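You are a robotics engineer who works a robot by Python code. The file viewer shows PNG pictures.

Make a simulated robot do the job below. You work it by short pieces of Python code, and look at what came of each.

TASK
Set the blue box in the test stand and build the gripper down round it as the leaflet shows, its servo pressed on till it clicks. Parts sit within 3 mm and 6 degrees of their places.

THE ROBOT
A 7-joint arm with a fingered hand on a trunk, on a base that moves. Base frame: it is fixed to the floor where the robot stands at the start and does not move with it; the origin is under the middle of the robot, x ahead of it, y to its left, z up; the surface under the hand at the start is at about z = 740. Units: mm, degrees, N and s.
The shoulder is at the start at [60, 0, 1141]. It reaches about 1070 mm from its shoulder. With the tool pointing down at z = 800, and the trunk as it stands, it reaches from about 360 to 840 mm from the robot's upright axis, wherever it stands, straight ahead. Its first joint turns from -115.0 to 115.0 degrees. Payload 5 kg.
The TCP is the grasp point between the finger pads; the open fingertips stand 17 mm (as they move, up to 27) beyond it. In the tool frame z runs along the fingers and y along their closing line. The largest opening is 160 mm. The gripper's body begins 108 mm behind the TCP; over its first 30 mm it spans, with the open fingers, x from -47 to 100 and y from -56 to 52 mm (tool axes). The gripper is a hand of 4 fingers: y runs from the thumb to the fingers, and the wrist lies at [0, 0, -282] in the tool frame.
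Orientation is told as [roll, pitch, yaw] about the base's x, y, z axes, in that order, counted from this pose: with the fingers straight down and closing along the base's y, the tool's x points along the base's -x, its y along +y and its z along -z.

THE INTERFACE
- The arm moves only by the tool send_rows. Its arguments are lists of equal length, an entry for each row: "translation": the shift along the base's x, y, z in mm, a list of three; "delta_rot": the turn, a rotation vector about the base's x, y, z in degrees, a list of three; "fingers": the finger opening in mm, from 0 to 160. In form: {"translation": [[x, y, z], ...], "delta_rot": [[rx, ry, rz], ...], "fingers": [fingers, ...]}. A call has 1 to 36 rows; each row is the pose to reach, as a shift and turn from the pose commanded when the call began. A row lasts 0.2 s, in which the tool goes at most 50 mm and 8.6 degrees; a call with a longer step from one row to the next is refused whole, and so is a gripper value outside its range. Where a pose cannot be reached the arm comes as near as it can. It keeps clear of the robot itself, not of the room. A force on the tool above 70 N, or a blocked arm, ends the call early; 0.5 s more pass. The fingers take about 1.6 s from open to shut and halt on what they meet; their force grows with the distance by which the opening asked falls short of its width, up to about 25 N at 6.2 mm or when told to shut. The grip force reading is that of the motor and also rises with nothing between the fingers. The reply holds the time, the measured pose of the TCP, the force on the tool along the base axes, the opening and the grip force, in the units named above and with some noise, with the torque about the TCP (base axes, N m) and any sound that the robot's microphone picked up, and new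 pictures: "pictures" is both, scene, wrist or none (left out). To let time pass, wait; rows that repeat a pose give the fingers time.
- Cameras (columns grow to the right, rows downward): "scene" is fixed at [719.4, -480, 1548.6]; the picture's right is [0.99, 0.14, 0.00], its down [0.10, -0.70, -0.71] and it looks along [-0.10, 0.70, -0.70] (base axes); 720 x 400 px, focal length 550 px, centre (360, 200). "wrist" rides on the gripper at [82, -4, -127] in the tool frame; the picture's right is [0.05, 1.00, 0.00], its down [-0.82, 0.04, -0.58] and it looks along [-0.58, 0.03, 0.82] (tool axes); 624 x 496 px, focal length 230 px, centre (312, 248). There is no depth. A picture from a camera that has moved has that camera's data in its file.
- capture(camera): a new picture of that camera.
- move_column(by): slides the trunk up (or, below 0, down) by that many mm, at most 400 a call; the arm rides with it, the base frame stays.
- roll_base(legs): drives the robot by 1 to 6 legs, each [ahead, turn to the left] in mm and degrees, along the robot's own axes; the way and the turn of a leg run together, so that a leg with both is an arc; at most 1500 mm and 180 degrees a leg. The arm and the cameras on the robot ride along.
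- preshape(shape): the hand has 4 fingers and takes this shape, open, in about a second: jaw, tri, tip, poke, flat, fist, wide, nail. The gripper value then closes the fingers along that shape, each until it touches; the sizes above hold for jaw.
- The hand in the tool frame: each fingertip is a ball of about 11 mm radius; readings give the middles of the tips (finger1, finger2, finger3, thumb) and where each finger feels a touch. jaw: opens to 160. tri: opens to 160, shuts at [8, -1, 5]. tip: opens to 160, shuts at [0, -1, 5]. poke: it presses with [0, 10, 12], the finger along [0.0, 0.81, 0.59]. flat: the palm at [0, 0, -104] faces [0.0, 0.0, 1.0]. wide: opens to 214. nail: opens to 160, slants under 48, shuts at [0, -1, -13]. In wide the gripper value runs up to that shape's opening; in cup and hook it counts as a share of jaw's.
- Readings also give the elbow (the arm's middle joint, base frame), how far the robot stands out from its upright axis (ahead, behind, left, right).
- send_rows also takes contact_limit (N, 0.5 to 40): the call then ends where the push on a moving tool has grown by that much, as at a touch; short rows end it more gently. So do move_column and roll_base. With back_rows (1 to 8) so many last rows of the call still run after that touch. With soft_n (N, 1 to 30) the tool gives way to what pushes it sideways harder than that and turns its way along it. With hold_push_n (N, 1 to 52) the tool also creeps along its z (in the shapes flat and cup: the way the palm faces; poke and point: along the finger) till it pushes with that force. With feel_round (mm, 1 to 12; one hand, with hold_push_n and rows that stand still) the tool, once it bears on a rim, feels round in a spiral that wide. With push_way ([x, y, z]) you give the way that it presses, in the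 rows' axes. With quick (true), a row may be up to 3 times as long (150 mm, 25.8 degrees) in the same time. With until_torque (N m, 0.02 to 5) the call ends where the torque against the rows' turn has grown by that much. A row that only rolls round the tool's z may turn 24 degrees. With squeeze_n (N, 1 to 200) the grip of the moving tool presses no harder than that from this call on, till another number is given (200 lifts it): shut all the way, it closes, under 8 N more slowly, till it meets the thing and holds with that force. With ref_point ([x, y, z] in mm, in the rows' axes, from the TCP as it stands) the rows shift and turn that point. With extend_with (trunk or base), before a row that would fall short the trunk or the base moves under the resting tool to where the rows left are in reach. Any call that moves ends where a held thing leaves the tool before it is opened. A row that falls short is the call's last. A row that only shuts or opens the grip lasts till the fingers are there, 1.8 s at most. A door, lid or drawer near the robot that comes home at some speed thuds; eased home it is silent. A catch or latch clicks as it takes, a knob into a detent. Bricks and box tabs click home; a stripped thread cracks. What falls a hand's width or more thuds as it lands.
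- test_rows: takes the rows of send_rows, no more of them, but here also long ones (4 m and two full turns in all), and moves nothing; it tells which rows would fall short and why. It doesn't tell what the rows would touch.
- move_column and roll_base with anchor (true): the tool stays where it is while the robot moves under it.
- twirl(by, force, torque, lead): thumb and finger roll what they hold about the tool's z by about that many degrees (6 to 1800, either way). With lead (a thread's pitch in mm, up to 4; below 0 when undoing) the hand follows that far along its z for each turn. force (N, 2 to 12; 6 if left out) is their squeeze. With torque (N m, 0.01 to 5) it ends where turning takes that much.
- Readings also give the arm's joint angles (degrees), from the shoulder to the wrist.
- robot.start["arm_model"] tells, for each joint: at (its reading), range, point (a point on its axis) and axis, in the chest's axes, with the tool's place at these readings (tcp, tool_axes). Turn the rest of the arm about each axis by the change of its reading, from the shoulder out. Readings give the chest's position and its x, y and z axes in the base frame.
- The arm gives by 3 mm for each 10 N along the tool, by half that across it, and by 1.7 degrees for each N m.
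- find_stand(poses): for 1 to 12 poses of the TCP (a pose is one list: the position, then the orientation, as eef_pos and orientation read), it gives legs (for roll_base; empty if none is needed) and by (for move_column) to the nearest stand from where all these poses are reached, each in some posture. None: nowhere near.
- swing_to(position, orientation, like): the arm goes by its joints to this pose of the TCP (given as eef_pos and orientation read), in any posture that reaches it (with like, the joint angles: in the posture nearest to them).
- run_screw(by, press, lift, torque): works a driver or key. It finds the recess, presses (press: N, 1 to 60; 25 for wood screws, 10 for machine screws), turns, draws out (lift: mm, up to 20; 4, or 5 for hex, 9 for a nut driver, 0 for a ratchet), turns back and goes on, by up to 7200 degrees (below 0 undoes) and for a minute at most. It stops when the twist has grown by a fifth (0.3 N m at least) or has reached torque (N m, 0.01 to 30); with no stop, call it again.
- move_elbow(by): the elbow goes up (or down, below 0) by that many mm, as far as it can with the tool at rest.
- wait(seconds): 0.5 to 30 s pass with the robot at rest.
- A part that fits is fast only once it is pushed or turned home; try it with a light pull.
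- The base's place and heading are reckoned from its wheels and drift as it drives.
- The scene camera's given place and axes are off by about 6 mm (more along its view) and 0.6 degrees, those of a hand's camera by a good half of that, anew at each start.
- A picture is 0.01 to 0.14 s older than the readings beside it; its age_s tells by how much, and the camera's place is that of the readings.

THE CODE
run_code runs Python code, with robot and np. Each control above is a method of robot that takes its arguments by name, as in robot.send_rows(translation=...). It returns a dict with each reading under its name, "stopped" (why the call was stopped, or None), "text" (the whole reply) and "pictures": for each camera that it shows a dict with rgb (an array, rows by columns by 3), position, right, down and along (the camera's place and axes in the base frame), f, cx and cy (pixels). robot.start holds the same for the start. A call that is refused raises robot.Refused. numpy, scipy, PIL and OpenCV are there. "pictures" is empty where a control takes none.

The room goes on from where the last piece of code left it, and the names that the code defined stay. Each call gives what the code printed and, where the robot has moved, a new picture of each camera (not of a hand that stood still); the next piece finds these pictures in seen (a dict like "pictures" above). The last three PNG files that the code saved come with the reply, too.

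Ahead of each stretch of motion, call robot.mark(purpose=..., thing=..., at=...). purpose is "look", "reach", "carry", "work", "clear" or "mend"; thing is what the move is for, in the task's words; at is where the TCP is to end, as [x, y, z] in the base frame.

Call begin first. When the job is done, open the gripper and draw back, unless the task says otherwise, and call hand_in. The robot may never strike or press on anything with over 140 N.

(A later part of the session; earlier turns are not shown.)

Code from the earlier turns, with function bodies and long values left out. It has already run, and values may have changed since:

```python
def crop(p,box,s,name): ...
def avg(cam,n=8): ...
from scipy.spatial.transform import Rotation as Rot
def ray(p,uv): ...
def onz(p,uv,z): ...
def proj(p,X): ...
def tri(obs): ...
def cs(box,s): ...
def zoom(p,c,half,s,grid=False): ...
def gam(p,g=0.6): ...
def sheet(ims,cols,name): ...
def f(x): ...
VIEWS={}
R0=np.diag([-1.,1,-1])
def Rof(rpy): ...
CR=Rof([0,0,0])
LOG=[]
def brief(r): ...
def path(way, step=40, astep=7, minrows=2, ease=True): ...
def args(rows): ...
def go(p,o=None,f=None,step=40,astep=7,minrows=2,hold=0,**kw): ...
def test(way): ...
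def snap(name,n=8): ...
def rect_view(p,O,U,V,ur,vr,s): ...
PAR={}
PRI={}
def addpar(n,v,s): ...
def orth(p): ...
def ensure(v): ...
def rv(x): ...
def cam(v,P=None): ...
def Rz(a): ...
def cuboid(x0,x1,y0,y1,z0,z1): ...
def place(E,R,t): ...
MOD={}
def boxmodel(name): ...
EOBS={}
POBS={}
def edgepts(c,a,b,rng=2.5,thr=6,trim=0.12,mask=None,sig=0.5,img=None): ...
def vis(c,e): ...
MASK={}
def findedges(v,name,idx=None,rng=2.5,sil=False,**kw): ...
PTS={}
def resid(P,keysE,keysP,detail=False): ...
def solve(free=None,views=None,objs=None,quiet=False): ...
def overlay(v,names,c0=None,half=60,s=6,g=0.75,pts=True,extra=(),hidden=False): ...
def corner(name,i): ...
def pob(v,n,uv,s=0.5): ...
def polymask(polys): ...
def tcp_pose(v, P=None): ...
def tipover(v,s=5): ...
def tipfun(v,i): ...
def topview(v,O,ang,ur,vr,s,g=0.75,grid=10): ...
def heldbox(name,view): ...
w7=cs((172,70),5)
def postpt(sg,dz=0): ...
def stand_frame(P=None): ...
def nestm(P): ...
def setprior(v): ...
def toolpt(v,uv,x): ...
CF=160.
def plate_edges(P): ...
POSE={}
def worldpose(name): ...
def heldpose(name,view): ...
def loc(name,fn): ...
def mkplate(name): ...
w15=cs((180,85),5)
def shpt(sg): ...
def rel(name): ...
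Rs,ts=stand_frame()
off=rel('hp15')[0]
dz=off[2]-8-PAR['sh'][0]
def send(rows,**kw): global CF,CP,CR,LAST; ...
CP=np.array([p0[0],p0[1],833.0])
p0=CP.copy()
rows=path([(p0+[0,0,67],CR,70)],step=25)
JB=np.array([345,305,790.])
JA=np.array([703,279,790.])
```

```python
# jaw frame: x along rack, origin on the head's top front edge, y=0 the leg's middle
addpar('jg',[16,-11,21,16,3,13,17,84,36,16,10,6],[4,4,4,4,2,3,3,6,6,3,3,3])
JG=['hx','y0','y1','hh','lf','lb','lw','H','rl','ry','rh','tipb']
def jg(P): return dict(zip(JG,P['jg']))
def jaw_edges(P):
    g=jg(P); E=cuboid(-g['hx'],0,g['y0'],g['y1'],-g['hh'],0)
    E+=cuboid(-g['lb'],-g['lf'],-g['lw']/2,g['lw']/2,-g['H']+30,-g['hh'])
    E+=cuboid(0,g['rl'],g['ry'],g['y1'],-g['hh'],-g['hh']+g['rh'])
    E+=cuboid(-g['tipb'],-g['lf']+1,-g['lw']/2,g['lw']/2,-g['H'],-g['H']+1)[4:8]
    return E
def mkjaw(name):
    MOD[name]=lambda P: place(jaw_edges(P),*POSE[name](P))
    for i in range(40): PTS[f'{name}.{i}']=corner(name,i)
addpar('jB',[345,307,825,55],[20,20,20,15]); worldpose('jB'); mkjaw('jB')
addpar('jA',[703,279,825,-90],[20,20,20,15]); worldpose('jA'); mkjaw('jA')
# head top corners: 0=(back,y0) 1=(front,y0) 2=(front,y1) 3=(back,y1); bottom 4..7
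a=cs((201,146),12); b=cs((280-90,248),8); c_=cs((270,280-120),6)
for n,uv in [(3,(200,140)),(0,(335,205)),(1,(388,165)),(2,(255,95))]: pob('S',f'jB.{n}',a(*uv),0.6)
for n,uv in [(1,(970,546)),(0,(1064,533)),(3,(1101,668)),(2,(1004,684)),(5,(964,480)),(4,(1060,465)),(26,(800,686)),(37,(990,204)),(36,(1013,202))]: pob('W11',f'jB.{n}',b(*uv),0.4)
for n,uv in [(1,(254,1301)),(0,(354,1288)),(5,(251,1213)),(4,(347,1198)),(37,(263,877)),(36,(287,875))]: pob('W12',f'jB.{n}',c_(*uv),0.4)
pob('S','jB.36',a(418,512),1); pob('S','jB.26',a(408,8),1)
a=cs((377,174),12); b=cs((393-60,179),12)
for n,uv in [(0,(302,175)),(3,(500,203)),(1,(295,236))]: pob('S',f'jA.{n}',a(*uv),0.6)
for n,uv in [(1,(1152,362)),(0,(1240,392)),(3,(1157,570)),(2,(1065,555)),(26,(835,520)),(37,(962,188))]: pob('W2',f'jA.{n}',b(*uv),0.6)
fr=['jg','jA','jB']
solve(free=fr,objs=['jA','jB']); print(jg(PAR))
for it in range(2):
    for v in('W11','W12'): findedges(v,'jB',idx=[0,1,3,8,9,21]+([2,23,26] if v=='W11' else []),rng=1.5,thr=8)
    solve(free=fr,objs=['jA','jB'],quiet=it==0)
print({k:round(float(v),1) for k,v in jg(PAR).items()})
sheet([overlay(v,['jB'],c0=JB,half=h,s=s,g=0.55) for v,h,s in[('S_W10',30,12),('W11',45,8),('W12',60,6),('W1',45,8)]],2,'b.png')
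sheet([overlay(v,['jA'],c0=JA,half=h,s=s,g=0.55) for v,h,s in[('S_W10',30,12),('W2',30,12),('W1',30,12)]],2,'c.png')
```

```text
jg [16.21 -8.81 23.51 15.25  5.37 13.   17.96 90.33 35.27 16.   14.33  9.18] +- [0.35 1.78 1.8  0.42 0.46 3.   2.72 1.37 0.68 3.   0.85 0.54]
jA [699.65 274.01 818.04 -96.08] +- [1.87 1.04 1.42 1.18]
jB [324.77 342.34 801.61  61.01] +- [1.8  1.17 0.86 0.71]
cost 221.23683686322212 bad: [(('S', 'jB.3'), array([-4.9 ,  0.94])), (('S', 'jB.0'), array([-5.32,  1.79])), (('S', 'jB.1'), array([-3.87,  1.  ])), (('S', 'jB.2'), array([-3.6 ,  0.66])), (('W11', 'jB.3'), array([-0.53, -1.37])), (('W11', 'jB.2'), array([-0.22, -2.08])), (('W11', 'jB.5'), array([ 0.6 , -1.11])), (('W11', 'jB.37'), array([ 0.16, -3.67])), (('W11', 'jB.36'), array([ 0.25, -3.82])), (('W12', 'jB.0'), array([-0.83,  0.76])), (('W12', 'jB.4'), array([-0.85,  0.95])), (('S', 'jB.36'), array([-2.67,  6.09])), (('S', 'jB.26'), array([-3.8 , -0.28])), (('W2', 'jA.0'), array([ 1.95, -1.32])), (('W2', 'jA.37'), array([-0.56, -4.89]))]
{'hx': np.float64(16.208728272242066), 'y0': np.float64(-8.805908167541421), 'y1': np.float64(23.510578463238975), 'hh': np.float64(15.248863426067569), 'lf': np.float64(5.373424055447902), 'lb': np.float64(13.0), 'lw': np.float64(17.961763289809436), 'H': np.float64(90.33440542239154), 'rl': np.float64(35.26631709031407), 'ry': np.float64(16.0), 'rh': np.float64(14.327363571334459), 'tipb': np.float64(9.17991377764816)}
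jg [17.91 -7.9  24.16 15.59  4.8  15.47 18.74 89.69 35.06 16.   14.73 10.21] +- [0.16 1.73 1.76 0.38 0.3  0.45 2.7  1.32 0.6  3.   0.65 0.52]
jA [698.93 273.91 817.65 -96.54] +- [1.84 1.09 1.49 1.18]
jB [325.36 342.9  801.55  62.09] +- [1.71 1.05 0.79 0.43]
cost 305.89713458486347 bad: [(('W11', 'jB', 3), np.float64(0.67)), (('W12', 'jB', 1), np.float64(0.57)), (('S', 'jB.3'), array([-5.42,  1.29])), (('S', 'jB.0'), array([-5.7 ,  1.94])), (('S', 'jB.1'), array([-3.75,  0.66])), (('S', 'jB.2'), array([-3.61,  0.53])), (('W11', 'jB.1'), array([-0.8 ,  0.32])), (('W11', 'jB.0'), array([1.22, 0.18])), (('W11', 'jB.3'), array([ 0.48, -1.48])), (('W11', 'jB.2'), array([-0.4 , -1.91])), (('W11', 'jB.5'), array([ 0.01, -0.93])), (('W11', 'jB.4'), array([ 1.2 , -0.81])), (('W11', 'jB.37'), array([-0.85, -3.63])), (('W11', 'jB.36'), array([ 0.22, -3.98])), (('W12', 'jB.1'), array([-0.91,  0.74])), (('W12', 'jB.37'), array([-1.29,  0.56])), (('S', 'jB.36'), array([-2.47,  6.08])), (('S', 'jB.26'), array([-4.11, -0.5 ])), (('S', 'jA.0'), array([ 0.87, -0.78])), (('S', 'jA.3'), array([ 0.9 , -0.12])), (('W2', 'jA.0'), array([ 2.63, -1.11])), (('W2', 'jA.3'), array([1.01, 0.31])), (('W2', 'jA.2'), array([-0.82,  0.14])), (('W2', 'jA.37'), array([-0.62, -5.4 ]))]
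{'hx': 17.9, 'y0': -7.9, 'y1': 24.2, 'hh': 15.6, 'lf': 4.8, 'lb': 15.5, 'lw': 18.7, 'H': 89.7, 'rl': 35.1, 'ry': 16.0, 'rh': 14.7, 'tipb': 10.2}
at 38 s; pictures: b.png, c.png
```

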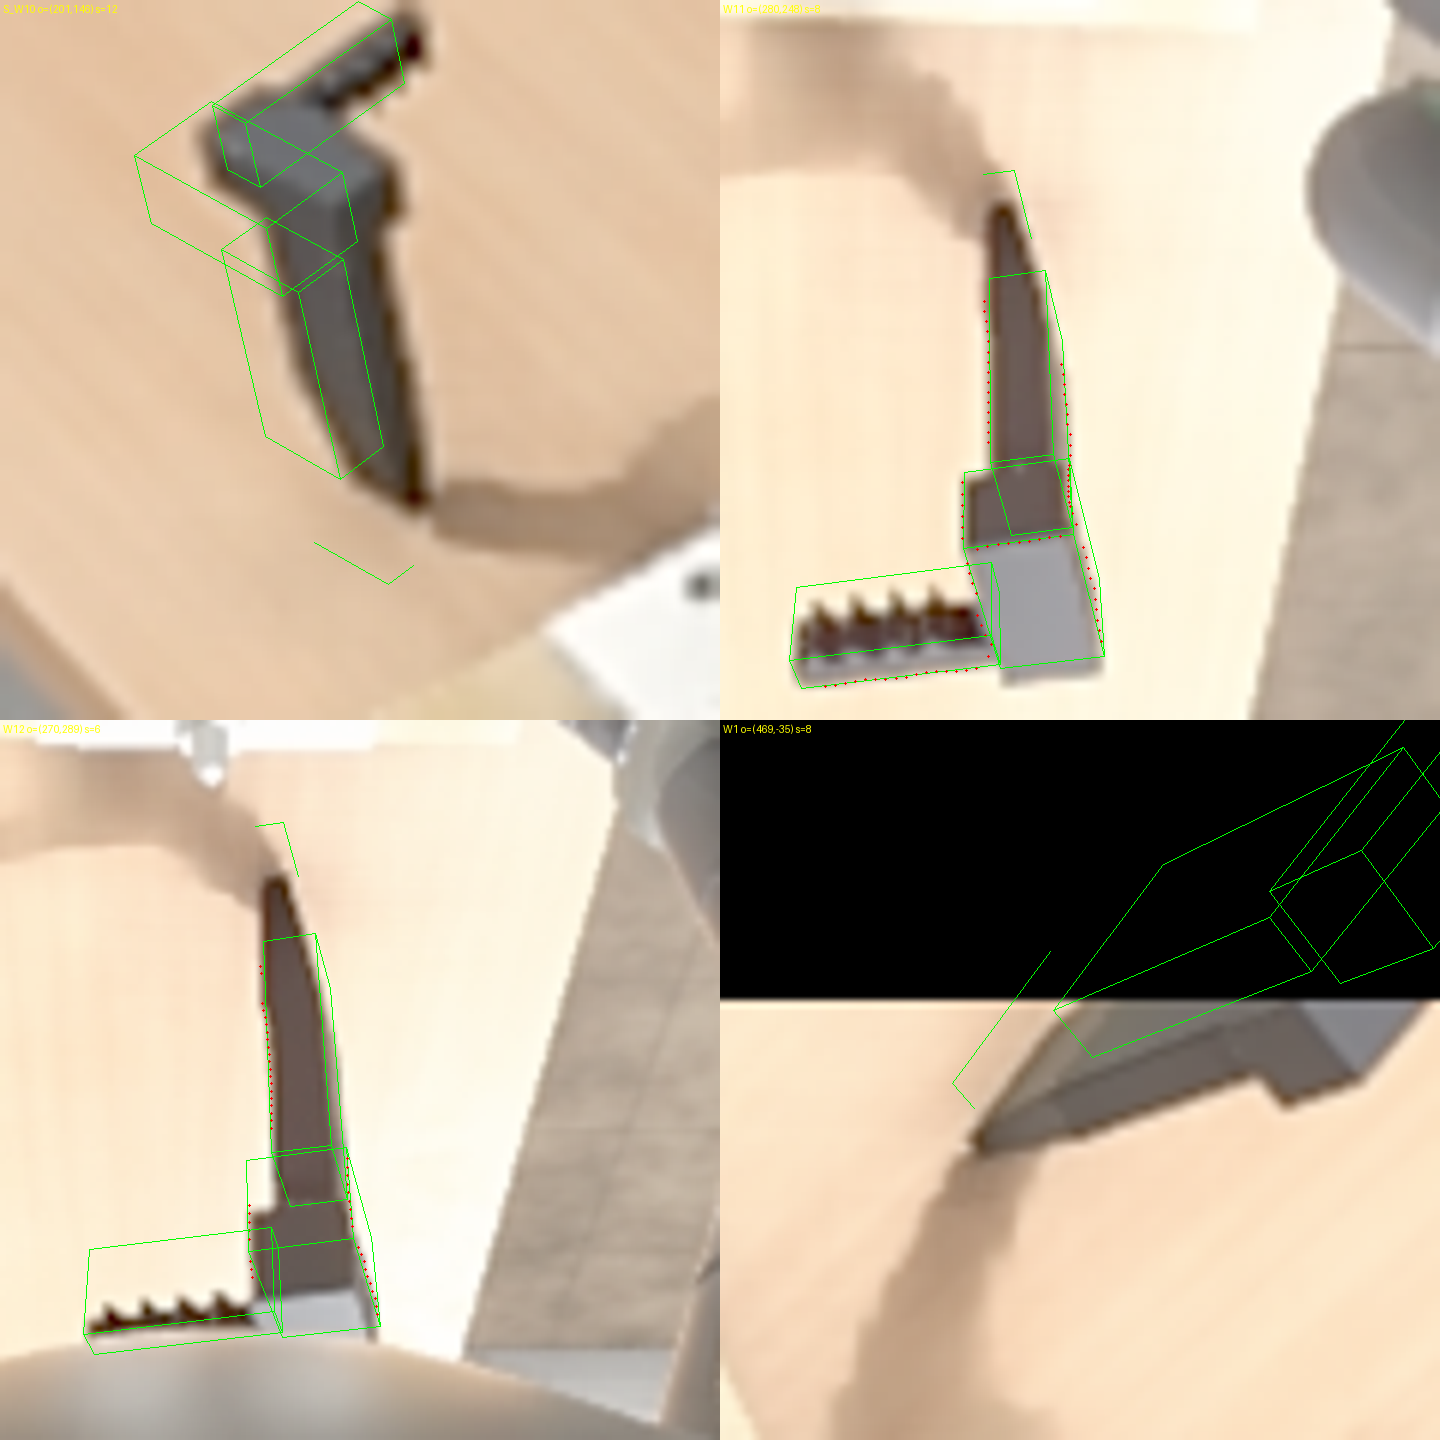

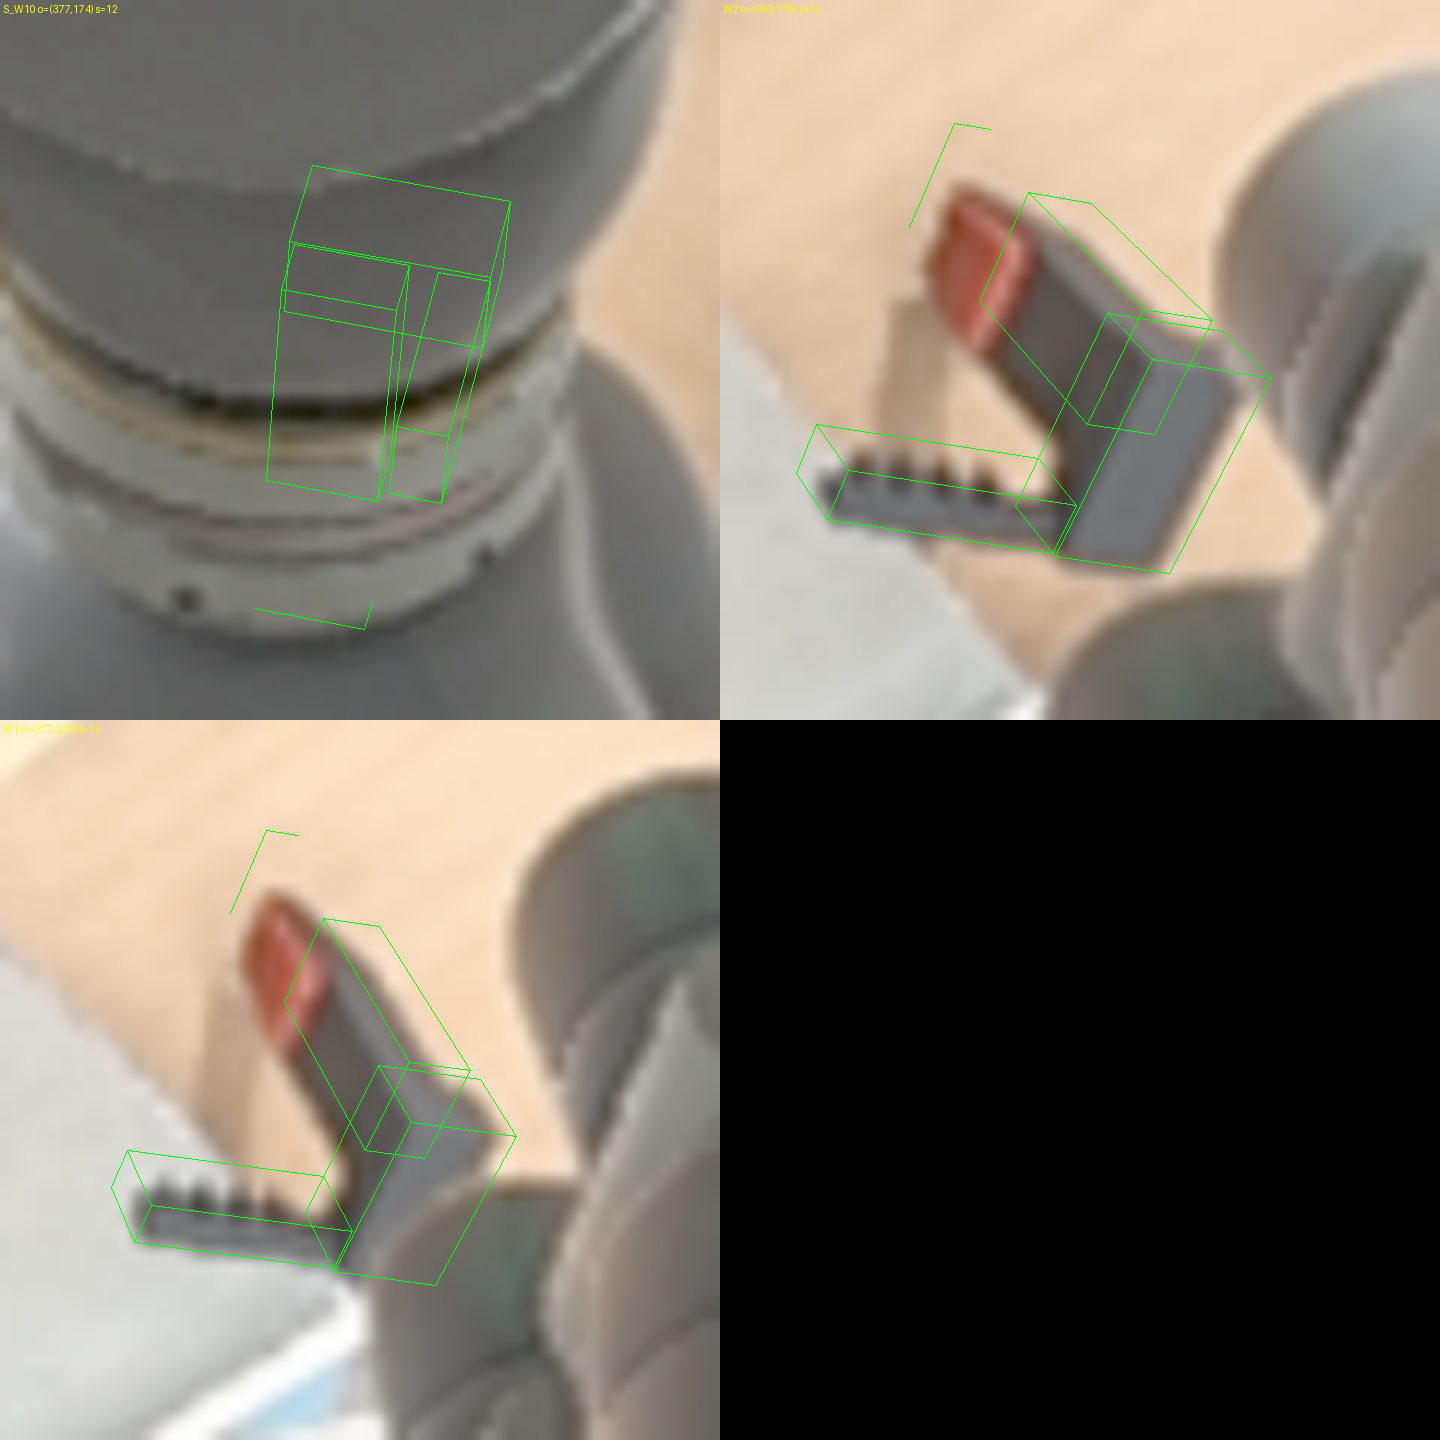

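```python
def org(v,X,h): 
    c0=proj(cam(v),X); return (int(round(c0[0]-h)),int(round(c0[1]-h)))
print([org(v,JB,h) for v,h in[('S',30),('W11',45),('W12',60),('W1',45)]],[org(v,JA,h) for v,h in[('S',30),('W2',30),('W1',30)]])
_overlay=overlay
def overlay(v,names,c0=None,half=60,s=6,**kw):
    c=cam(v)
    if c0 is None: c0=np.mean([proj(c,[e[0],e[1]]).mean(0) for e in MOD[names[0]](PAR)],0)
    elif len(c0)==3: c0=proj(c,c0)
    im=_overlay(v,names,c0,half,s,**kw); im.info['t']=(v,int(round(c0[0]-half)),int(round(c0[1]-half)),s); return im
TILES={}
_sheet=sheet
def sheet(ims,cols,name):
    TILES[name]=(ims[0].size,cols,[m.info.get('t') for m in ims]); _sheet(ims,cols,name)
def pick(name,x,y):
    (w,h),cols,T=TILES[name]; i=int(y//h)*cols+int(x//w); v,x0,y0,s=T[i]
    return v,(x0+(x%w)/s,y0+(y%h)/s)
def ppob(name,pt,x,y,s=0.4):
    v,uv=pick(name,x,y); pob(v,pt,uv,s)
def clear(obj):
    for k in [k for k in EOBS if k[1]==obj]: del EOBS[k]
    for k in [k for k in POBS if k[1].split('.')[0]==obj]: del POBS[k]
clear('jA'); clear('jB')
sheet([overlay(v,[],c0=JB,half=h,s=s,g=0.55) for v,h,s in[('S_W3',30,12),('W11',45,8),('W12',60,6),('W1',45,8)]],2,'b.png')
sheet([overlay(v,[],c0=JA,half=h,s=s,g=0.55) for v,h,s in[('S',30,12),('W2',30,12),('W1',30,12)]],2,'c.png')
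addpar('jg',[16,-11,21,16,3,13,17,80,36,16,10,6,20],[4,4,4,4,2,3,3,6,6,3,3,3,4]); JG.append('ry1')
def jaw_edges(P):
    g=jg(P); E=cuboid(-g['hx'],0,g['y0'],g['y1'],-g['hh'],0)
    E+=cuboid(-g['lb'],-g['lf'],-g['lw']/2,g['lw']/2,-g['H']+30,-g['hh'])
    E+=cuboid(0,g['rl'],g['ry'],g['y1'],-g['hh'],-g['hh']+g['rh'])
    E+=cuboid(-g['tipb'],-g['lf']+1,-g['lw']/2,g['lw']/2,-g['H'],-g['H']+1)[4:8]
    return E
for n,uv in [(3,(200,140)),(0,(335,205)),(1,(388,165)),(2,(255,95)),(36,(418,512)),(26,(408,8))]: ppob('b.png',f'jB.{n}',*uv,0.7)
for n,uv in [(1,(970,546)),(0,(1064,533)),(3,(1101,668)),(2,(1004,684)),(5,(964,480)),(4,(1060,465)),(26,(800,686)),(37,(990,204)),(36,(1013,202)),
   (1,(254,1301)),(0,(354,1288)),(5,(251,1213)),(4,(347,1198)),(37,(263,877)),(36,(287,875)),(5,(1286,1107)),(1,(1364,1081)),(4,(1228,1035)),(37,(985,1155))]: ppob('b.png',f'jB.{n}',*uv,0.4)
for n,uv in [(0,(302,175)),(3,(500,203)),(1,(295,236)),(1,(1152,362)),(0,(1240,392)),(3,(1157,570)),(2,(1065,555)),(26,(835,520)),(37,(962,188))]: ppob('c.png',f'jA.{n}',*uv,0.6)
addpar('jB',[345,307,820,60],[20,20,20,15]); addpar('jA',[700,274,820,-96],[20,20,20,15])
solve(free=fr,objs=['jA','jB'])
print({k:round(float(v),1) for k,v in jg(PAR).items()})
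sheet([overlay(v,['jB'],c0=JB,half=h,s=s,g=0.55) for v,h,s in[('S_W10',30,12),('W11',45,8),('W12',60,6),('W1',45,8)]],2,'b.png')
sheet([overlay(v,['jA'],c0=JA,half=h,s=s,g=0.55) for v,h,s in[('S',30,12),('W2',30,12),('W1',30,12)]],2,'c.png')
```

```text
[(201, 146), (280, 248), (270, 289), (469, -35)] [(377, 174), (393, 179), (377, 223)]
jg [ 14.77 -13.32  18.43  12.94   4.15  13.    15.38  80.98  33.48  16.     9.29   7.5   20.  ] +- [0.25 1.39 1.44 0.28 0.38 3.   2.65 0.69 0.58 3.   0.68 0.42 4.  ]
jA [704.3  273.06 819.19 -94.89] +- [1.5  0.94 1.31 1.18]
jB [337.73 330.9  819.47  62.72] +- [1.23 0.67 0.25 0.55]
cost 33.9973048434587 bad: [(('S_W3', 'jB.1'), array([ 0.87, -0.68])), (('W2', 'jA.0'), array([ 1.07, -1.25]))]
{'hx': 14.8, 'y0': -13.3, 'y1': 18.4, 'hh': 12.9, 'lf': 4.2, 'lb': 13.0, 'lw': 15.4, 'H': 81.0, 'rl': 33.5, 'ry': 16.0, 'rh': 9.3, 'tipb': 7.5, 'ry1': 20.0}
at 38 s; pictures: b.png, c.png
```

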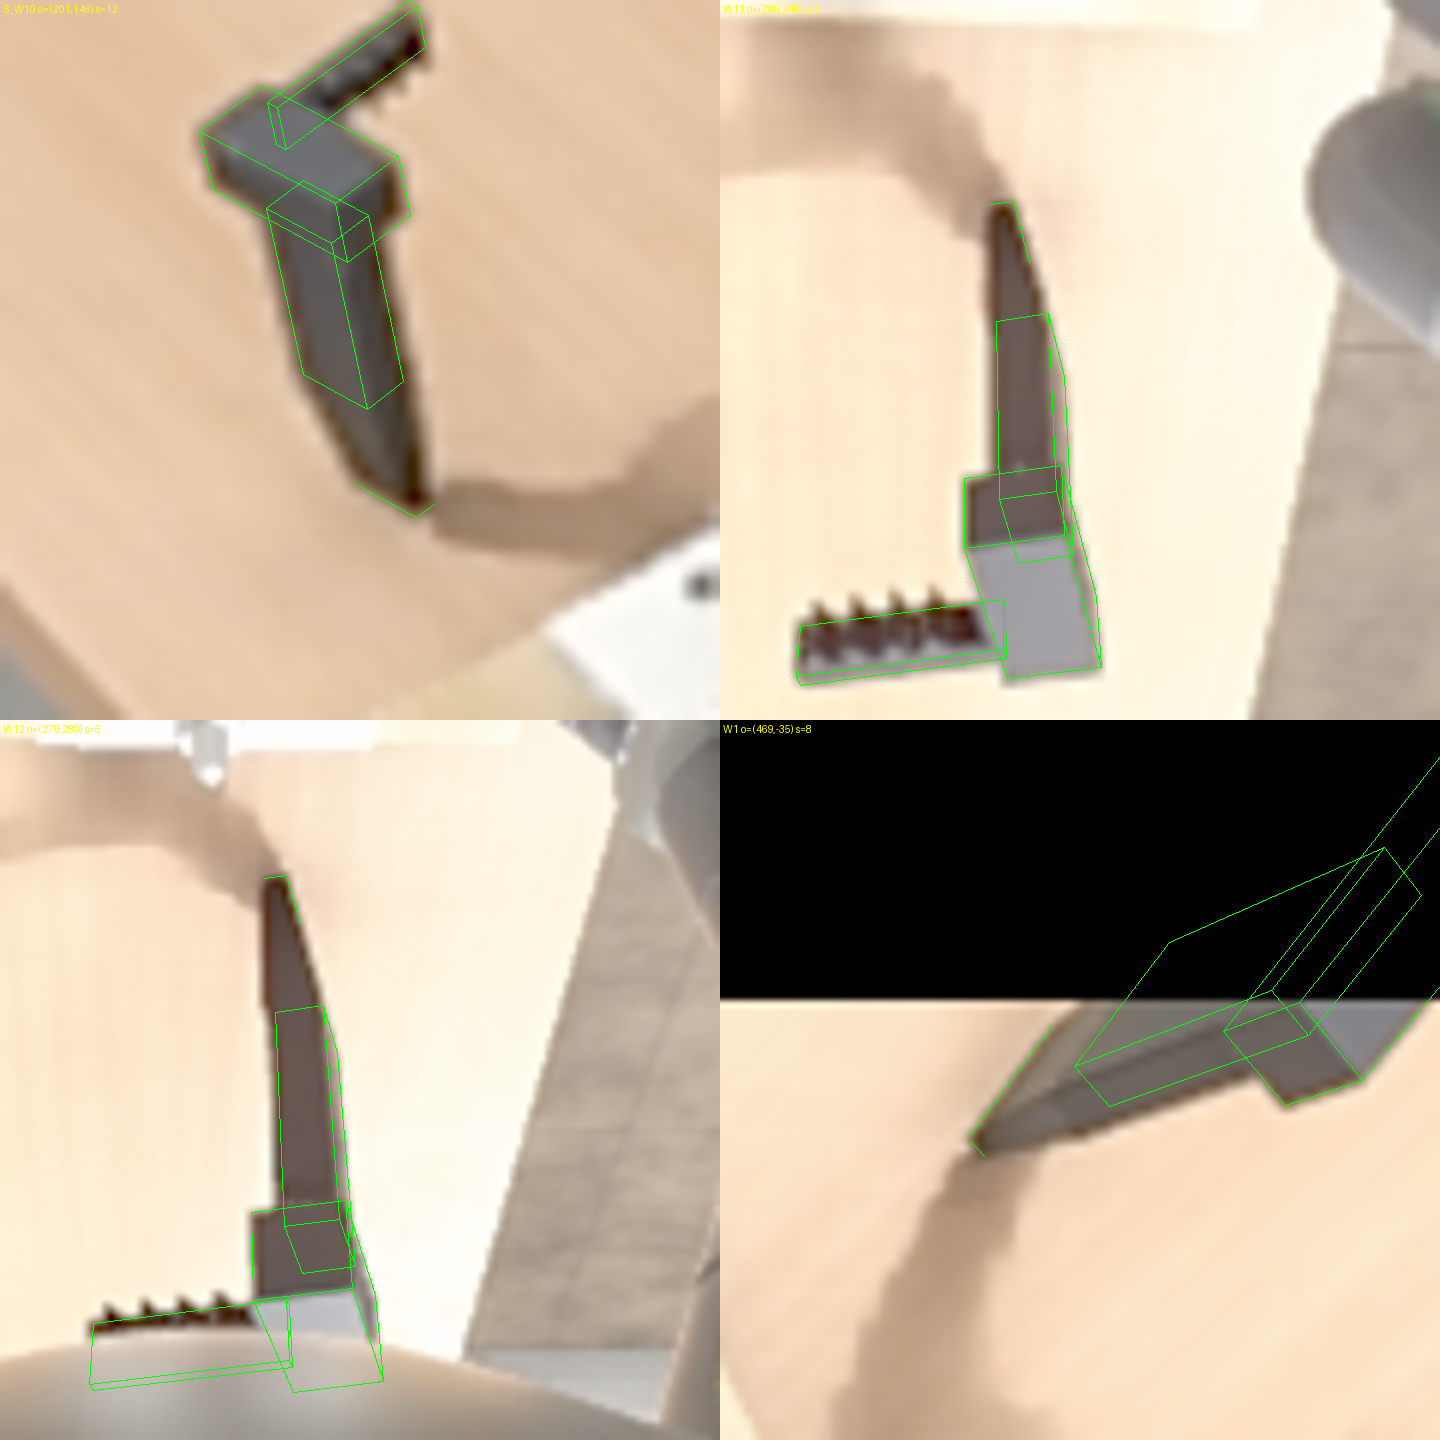

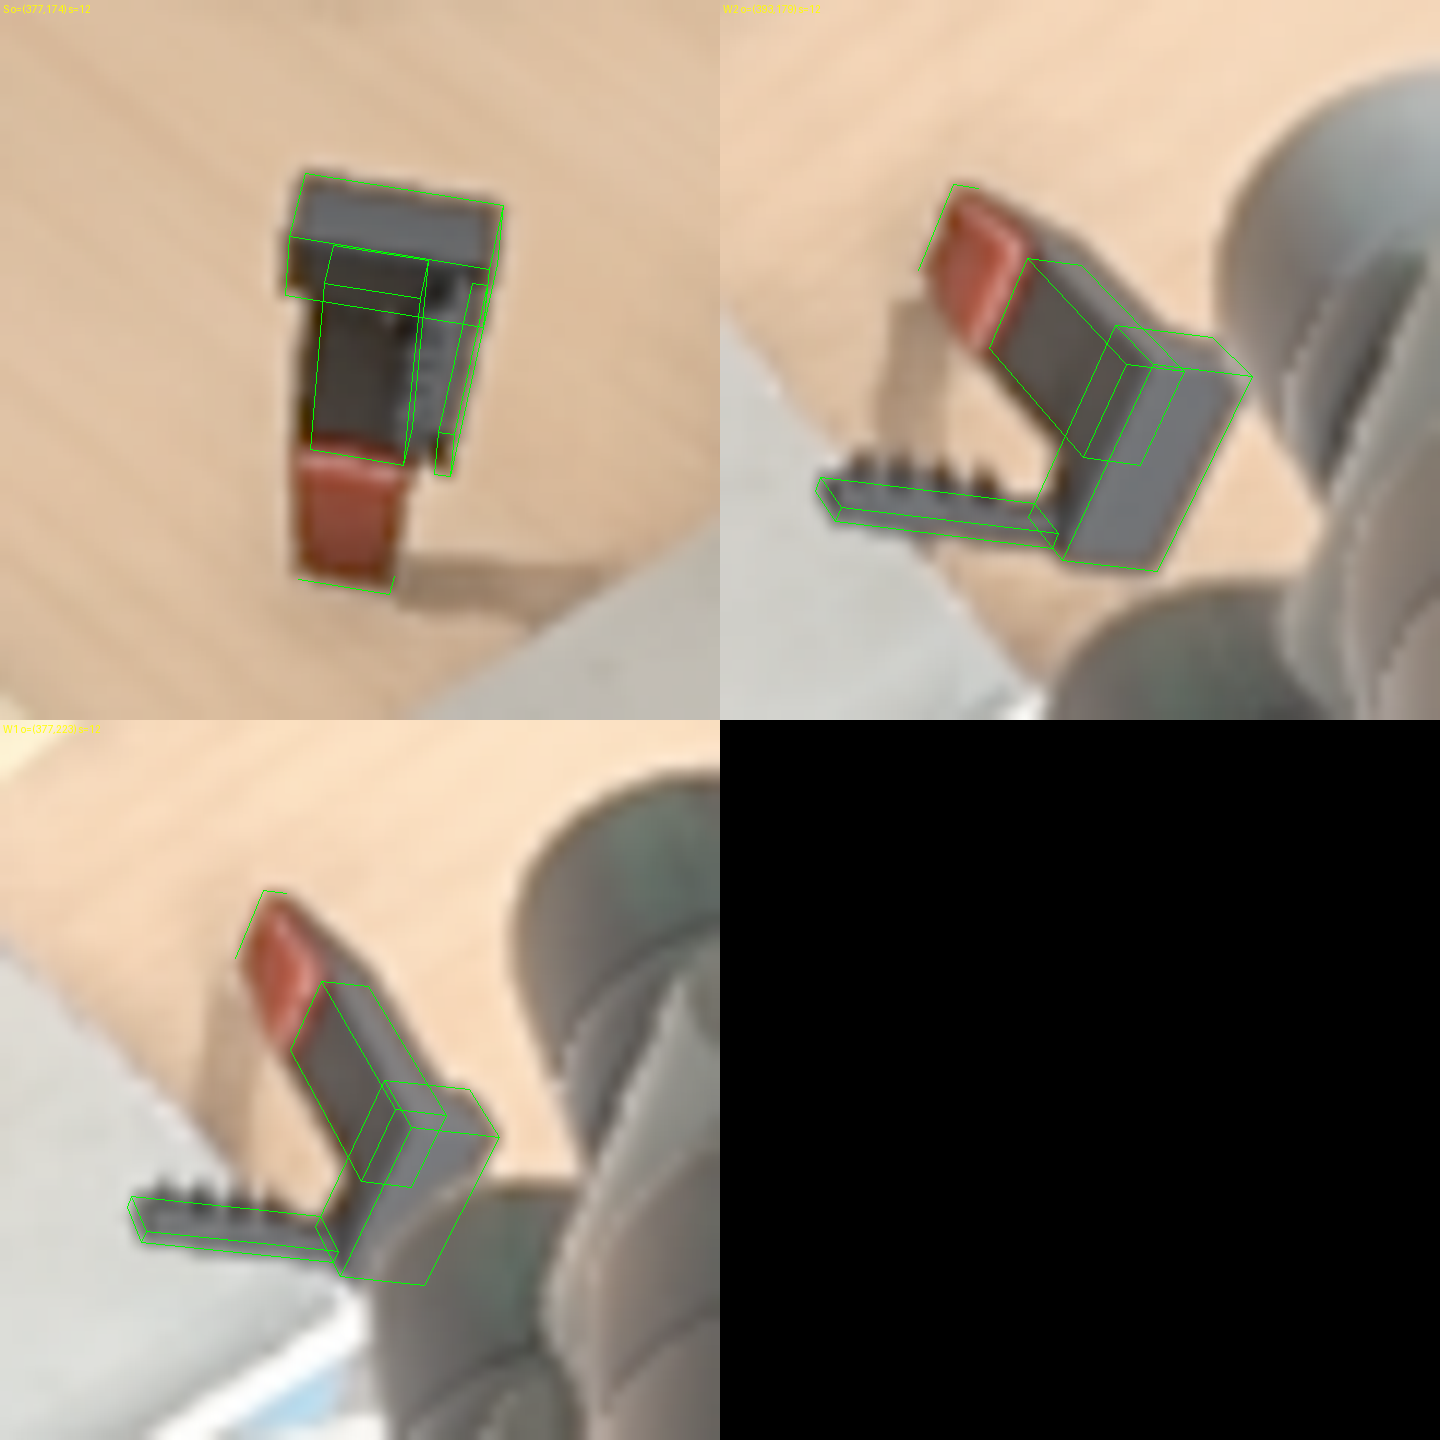

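```python
def jawgrip(name,x=-7.5,z=-4.):
    g=jg(PAR); R,t=POSE[name](PAR); return t+R@np.array([x,(g['y0']+g['y1'])/2,z])
pa=jawgrip('jA'); print(pa)
robot.mark(purpose="reach",thing="first jaw",at=(pa+[0,0,5]).tolist())
r=robot.preshape(shape='tip'); CF=160.; print(r['fingertips'])
oriA=[2.4,0,PAR['jA'][3]-180]
rows=path([([705,130,905],[2,0,-250],100),([pa[0],pa[1]-12,895],oriA,66),(pa+[0,0,52],oriA,58)],step=36)
print(robot.test_rows(**args(rows))['text'])
r=send(rows)
W18=snap('W18'); setprior('W18')
sheet([overlay('W18',['jA'],half=60,s=10,g=0.55)],1,'a.png')
```

```text
[707.48 280.31 815.19]
[[31.0, 120.7, -12.3], [-0.5, 89.9, 6.8], [-30.1, 122.6, -12.6], [-0.5, -89.5, 5.9]]
every row is in reach
fingertips at the last pose, as now bent (base frame): [[585.0, 261.0, 884.0], [618.0, 288.0, 864.0], [590.0, 321.0, 885.0], [796.0, 273.0, 857.0]]
t 41.0 stop: None | eef [709.0, 281.3, 866.0] [2.4, 0.4, 85.1] | cmd [707.48 280.31 867.19] [ 2.4   0.   85.11] | F [-1.0, 0.6, 0.1] M [0.01, 0.04, 0.02] | w 60.1 g 5.3
    fingertips: [[29.7, 121.2, -12.0], [0.4, 40.2, 6.5], [-30.5, 124.5, -15.1], [-0.5, -42.8, 4.6]]
    joint angles: [-58.0, 57.7, -49.3, 85.7, 27.6, 72.7, 161.5]
    joints allow a turn about the tool's z of: [50.0, -360.0]
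W18 cam->tcp [709.65 280.61 866.41] eef [709.0, 281.3, 866.0] cmd [707.48 280.31 867.19]
at 41 s; pictures: scene, wrist, a.png
```

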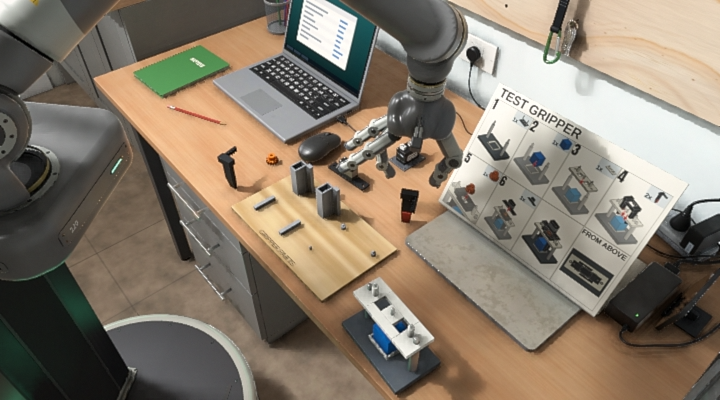

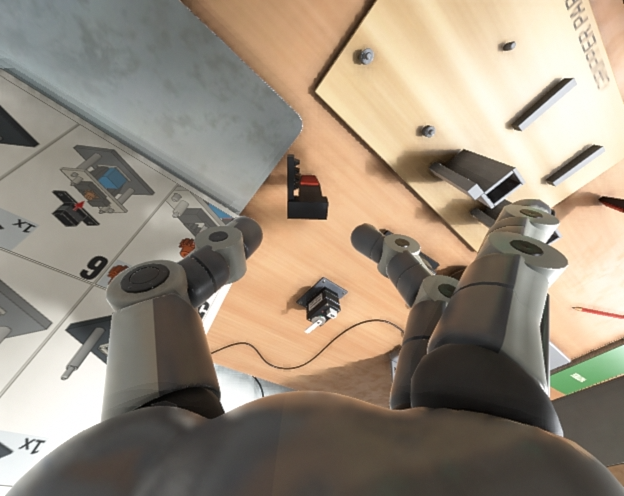

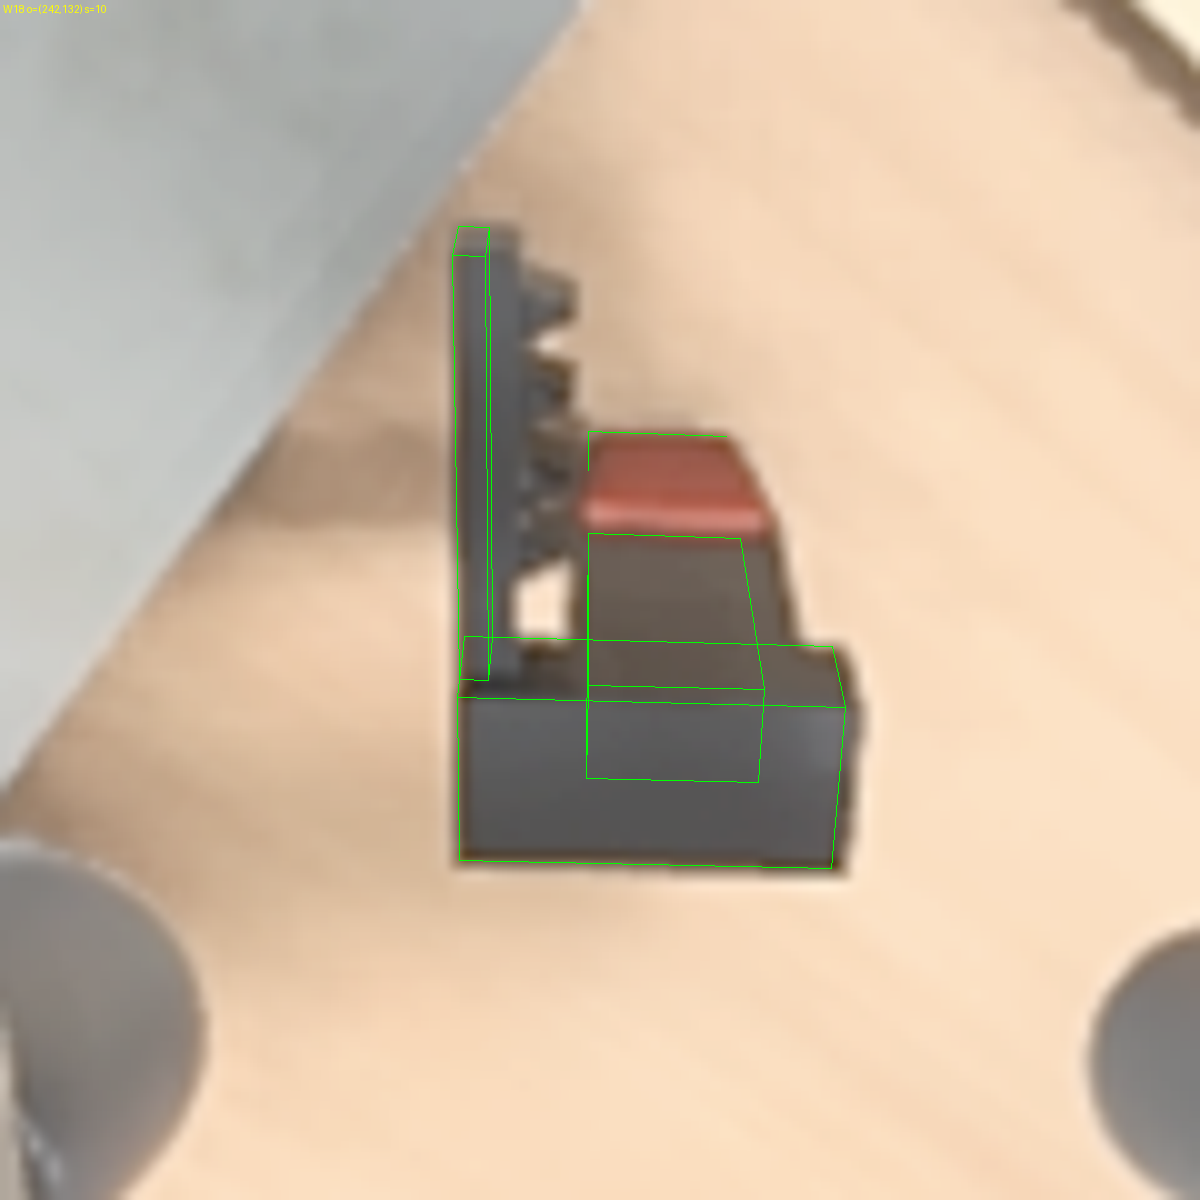

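```python
for n,uv in [(2,(456,697)),(1,(861,708)),(0,(845,877)),(3,(455,868)),(5,(845,647)),(26,(452,255)),(25,(520,257)),(29,(520,228)),(37,(737,437))]: ppob('a.png',f'jA.{n}',*uv,0.35)
PAR['jg'][6]=19.5
solve(free=fr+['v_W18'],objs=['jA','jB'],quiet=True)
findedges('W18','board',idx=[1,2],rng=3); 
MASK['W18']=polymask([[(470,190),(624,190),(624,300),(470,300)]]); findedges('W18','board',idx=[1,2],rng=3)
for it in range(2):
    findedges('W18','jA',idx=[0,2,3,21,26],rng=2,thr=8)
    EOBS[('W18','jA',22)]=np.array([pick('a.png',572,y)[1] for y in (590,610,630)])
    for v in('W11','W12'): findedges(v,'jB',idx=[1,9,21,23],rng=1.5,thr=8)
    solve(free=fr+['v_W18'],objs=['jA','jB','board'],quiet=it==0)
print({k:round(float(v),1) for k,v in jg(PAR).items()})
Rt,t=tcp_pose('W18'); print('tcp',t,'cmd',CP,'grip pt in tool',Rt.T@(jawgrip('jA')-t), Rot.from_matrix(Rt@R0).as_euler('xyz',degrees=True))
sheet([overlay('W18',['jA'],half=60,s=10,g=0.55)],1,'a.png')
```

```text
jg [ 15.19 -14.66  18.5   12.97   3.26  13.38  18.07  81.    33.19  13.5    8.74   7.91  20.  ] +- [0.16 0.23 0.22 0.25 0.15 0.2  0.37 0.48 0.27 0.31 0.53 0.38 4.  ]
jA [704.74 272.15 820.34 -95.12] +- [0.23 0.48 0.84 0.24]
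jB [336.74 332.03 819.29  62.06] +- [0.26 0.21 0.24 0.38]
v_W18 [-1.26 -0.25  0.02 -0.1  -0.02  0.03] +- [0.39 0.39 0.51 0.09 0.09 0.07]
cost 145.17389528456812 bad: [(('S_W3', 'jB.3'), array([-0.43, -1.03])), (('S_W3', 'jB.1'), array([ 1.01, -0.72])), (('S_W3', 'jB.2'), array([ 0.48, -1.17])), (('W11', 'jB.1'), array([-1. ,  0.3])), (('W11', 'jB.37'), array([-0.9 ,  0.21])), (('W12', 'jB.37'), array([-0.81,  0.3 ])), (('W1', 'jB.37'), array([0.53, 0.87])), (('S', 'jA.1'), array([-0.91, -0.15])), (('W2', 'jA.0'), array([ 1.35, -1.4 ])), (('W2', 'jA.2'), array([-0.64,  0.98])), (('W2', 'jA.37'), array([-1.22, -0.54]))]
{'hx': 15.2, 'y0': -14.7, 'y1': 18.5, 'hh': 13.0, 'lf': 3.3, 'lb': 13.4, 'lw': 18.1, 'H': 81.0, 'rl': 33.2, 'ry': 13.5, 'rh': 8.7, 'tipb': 7.9, 'ry1': 20.0}
tcp [708.57 280.29 866.38] cmd [707.48 280.31 867.19] grip pt in tool [ 0.58 -0.86 50.05] [ 2.33  0.43 85.08]
at 41 s; pictures: a.png
```

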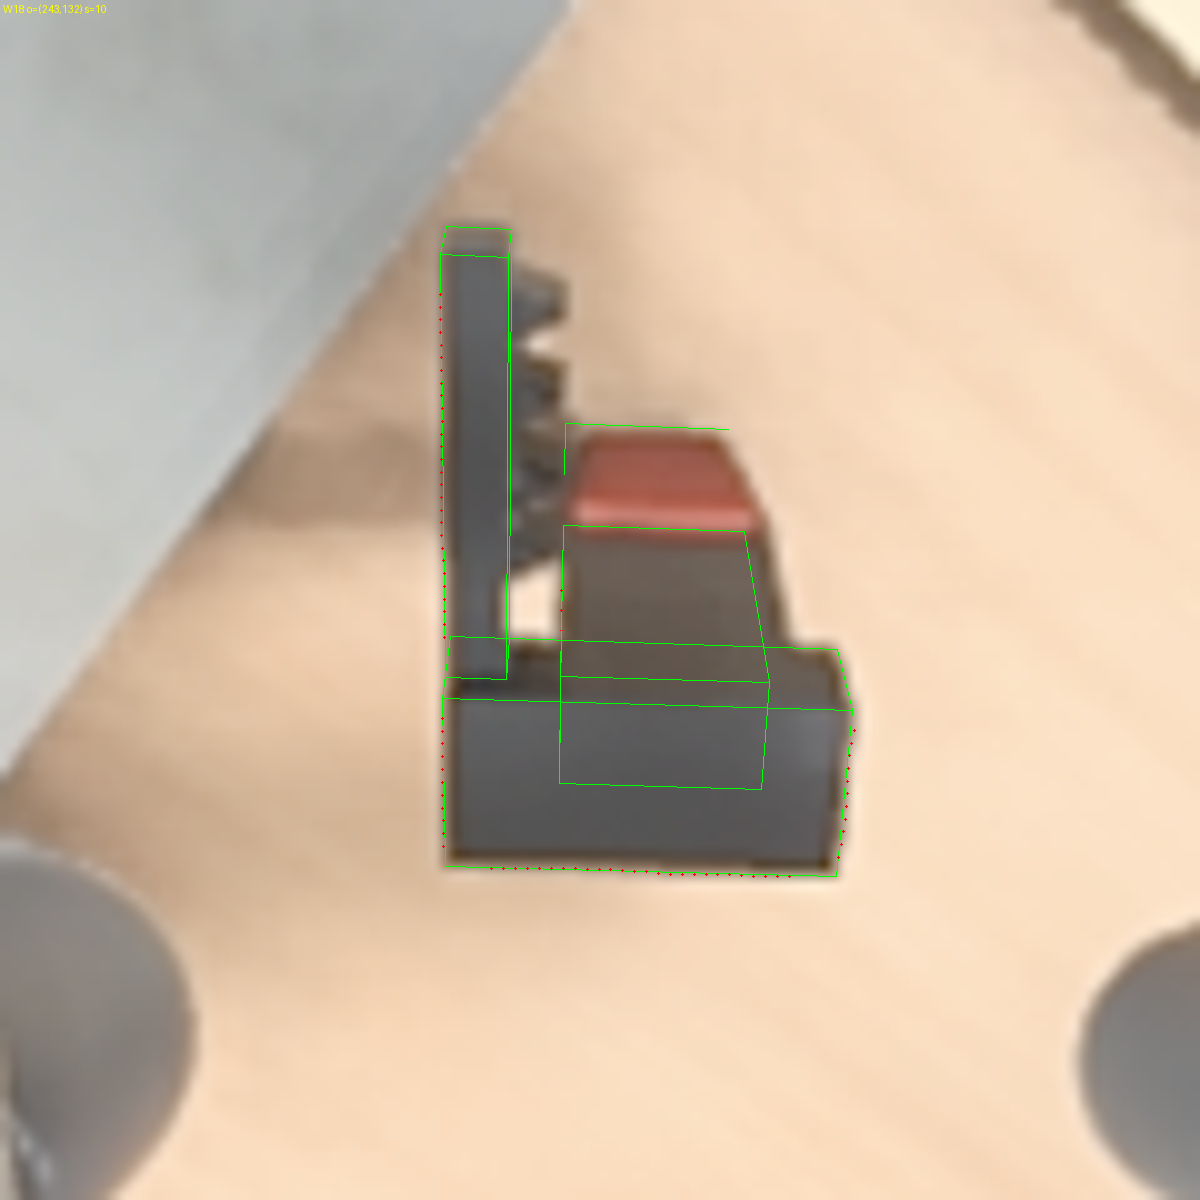

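```python
EOBS[('W18','jA',21)]=np.array([pick('a.png',x,y)[1] for x,y in ((771,545),(780,590),(789,635))])
for k in [('W18','jA.37'),('W11','jB.37'),('W12','jB.37'),('W11','jB.36'),('W12','jB.36'),('W2','jA.37'),('W1','jB.37')]: POBS[k]=(POBS[k][0],1.0)
solve(free=fr+['v_W18'],objs=['jA','jB','board'],quiet=True)
print({k:round(float(v),1) for k,v in jg(PAR).items()},PAR['jA'])
def toolmove(view,X,des):
    Rt,t=tcp_pose(view); return VIEWS[view]['CP']+(X-(t+Rt@np.array(des,float)))
tgt=toolmove('W18',jawgrip('jA'),[0,-0.5,5.3]); print(tgt)
rows=path([(tgt+[0,0,22],oriA,50),(tgt,oriA,47)],step=14)
r=send(rows)
W19=snap('W19'); setprior('W19')
findedges('W19','jA',idx=[0,2,3,26,27],rng=3,thr=8); solve(free=['v_W19'],views=['W19'])
Rt,t=tcp_pose('W19'); print('grip pt in tool',Rt.T@(jawgrip('jA')-t))
sheet([overlay('W19',['jA'],c0=(308,215),half=70,s=9,g=0.55)],1,'a.png')
```

```text
{'hx': 15.2, 'y0': -13.4, 'y1': 19.6, 'hh': 13.0, 'lf': 3.5, 'lb': 13.4, 'lw': 20.4, 'H': 78.6, 'rl': 33.0, 'ry': 14.6, 'rh': 8.8, 'tipb': 8.2, 'ry1': 20.0} [703.5  271.8  820.9  -95.08]
[705.94 279.15 823.19]
t 42.5 stop: None | eef [706.8, 278.8, 822.7] [2.3, 0.3, 85.3] | cmd [705.94 279.15 823.19] [ 2.4   0.   85.11] | F [-0.1, -0.1, 0.2] M [0.0, -0.05, 0.0] | w 48.1 g 0.2
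    fingertips: [[29.4, 123.8, -14.6], [-1.0, 33.9, 5.1], [-30.5, 124.5, -15.1], [0.3, -35.8, 4.4]]
    joint angles: [-57.1, 61.1, -47.2, 86.1, 31.8, 68.3, 161.2]
    joints allow a turn about the tool's z of: [40.0, -360.0]
W19 cam->tcp [706.8  279.11 822.14] eef [706.8, 278.8, 822.7] cmd [705.94 279.15 823.19]
v_W19 [-0.36 -0.04  0.01 -0.04 -0.01 -0.02] +- [0.28 0.33 0.38 0.11 0.11 0.1 ]
cost 4.056023297202155 bad: []
grip pt in tool [-0.05 -0.98  5.19]
at 42 s; pictures: scene, wrist, a.png
```

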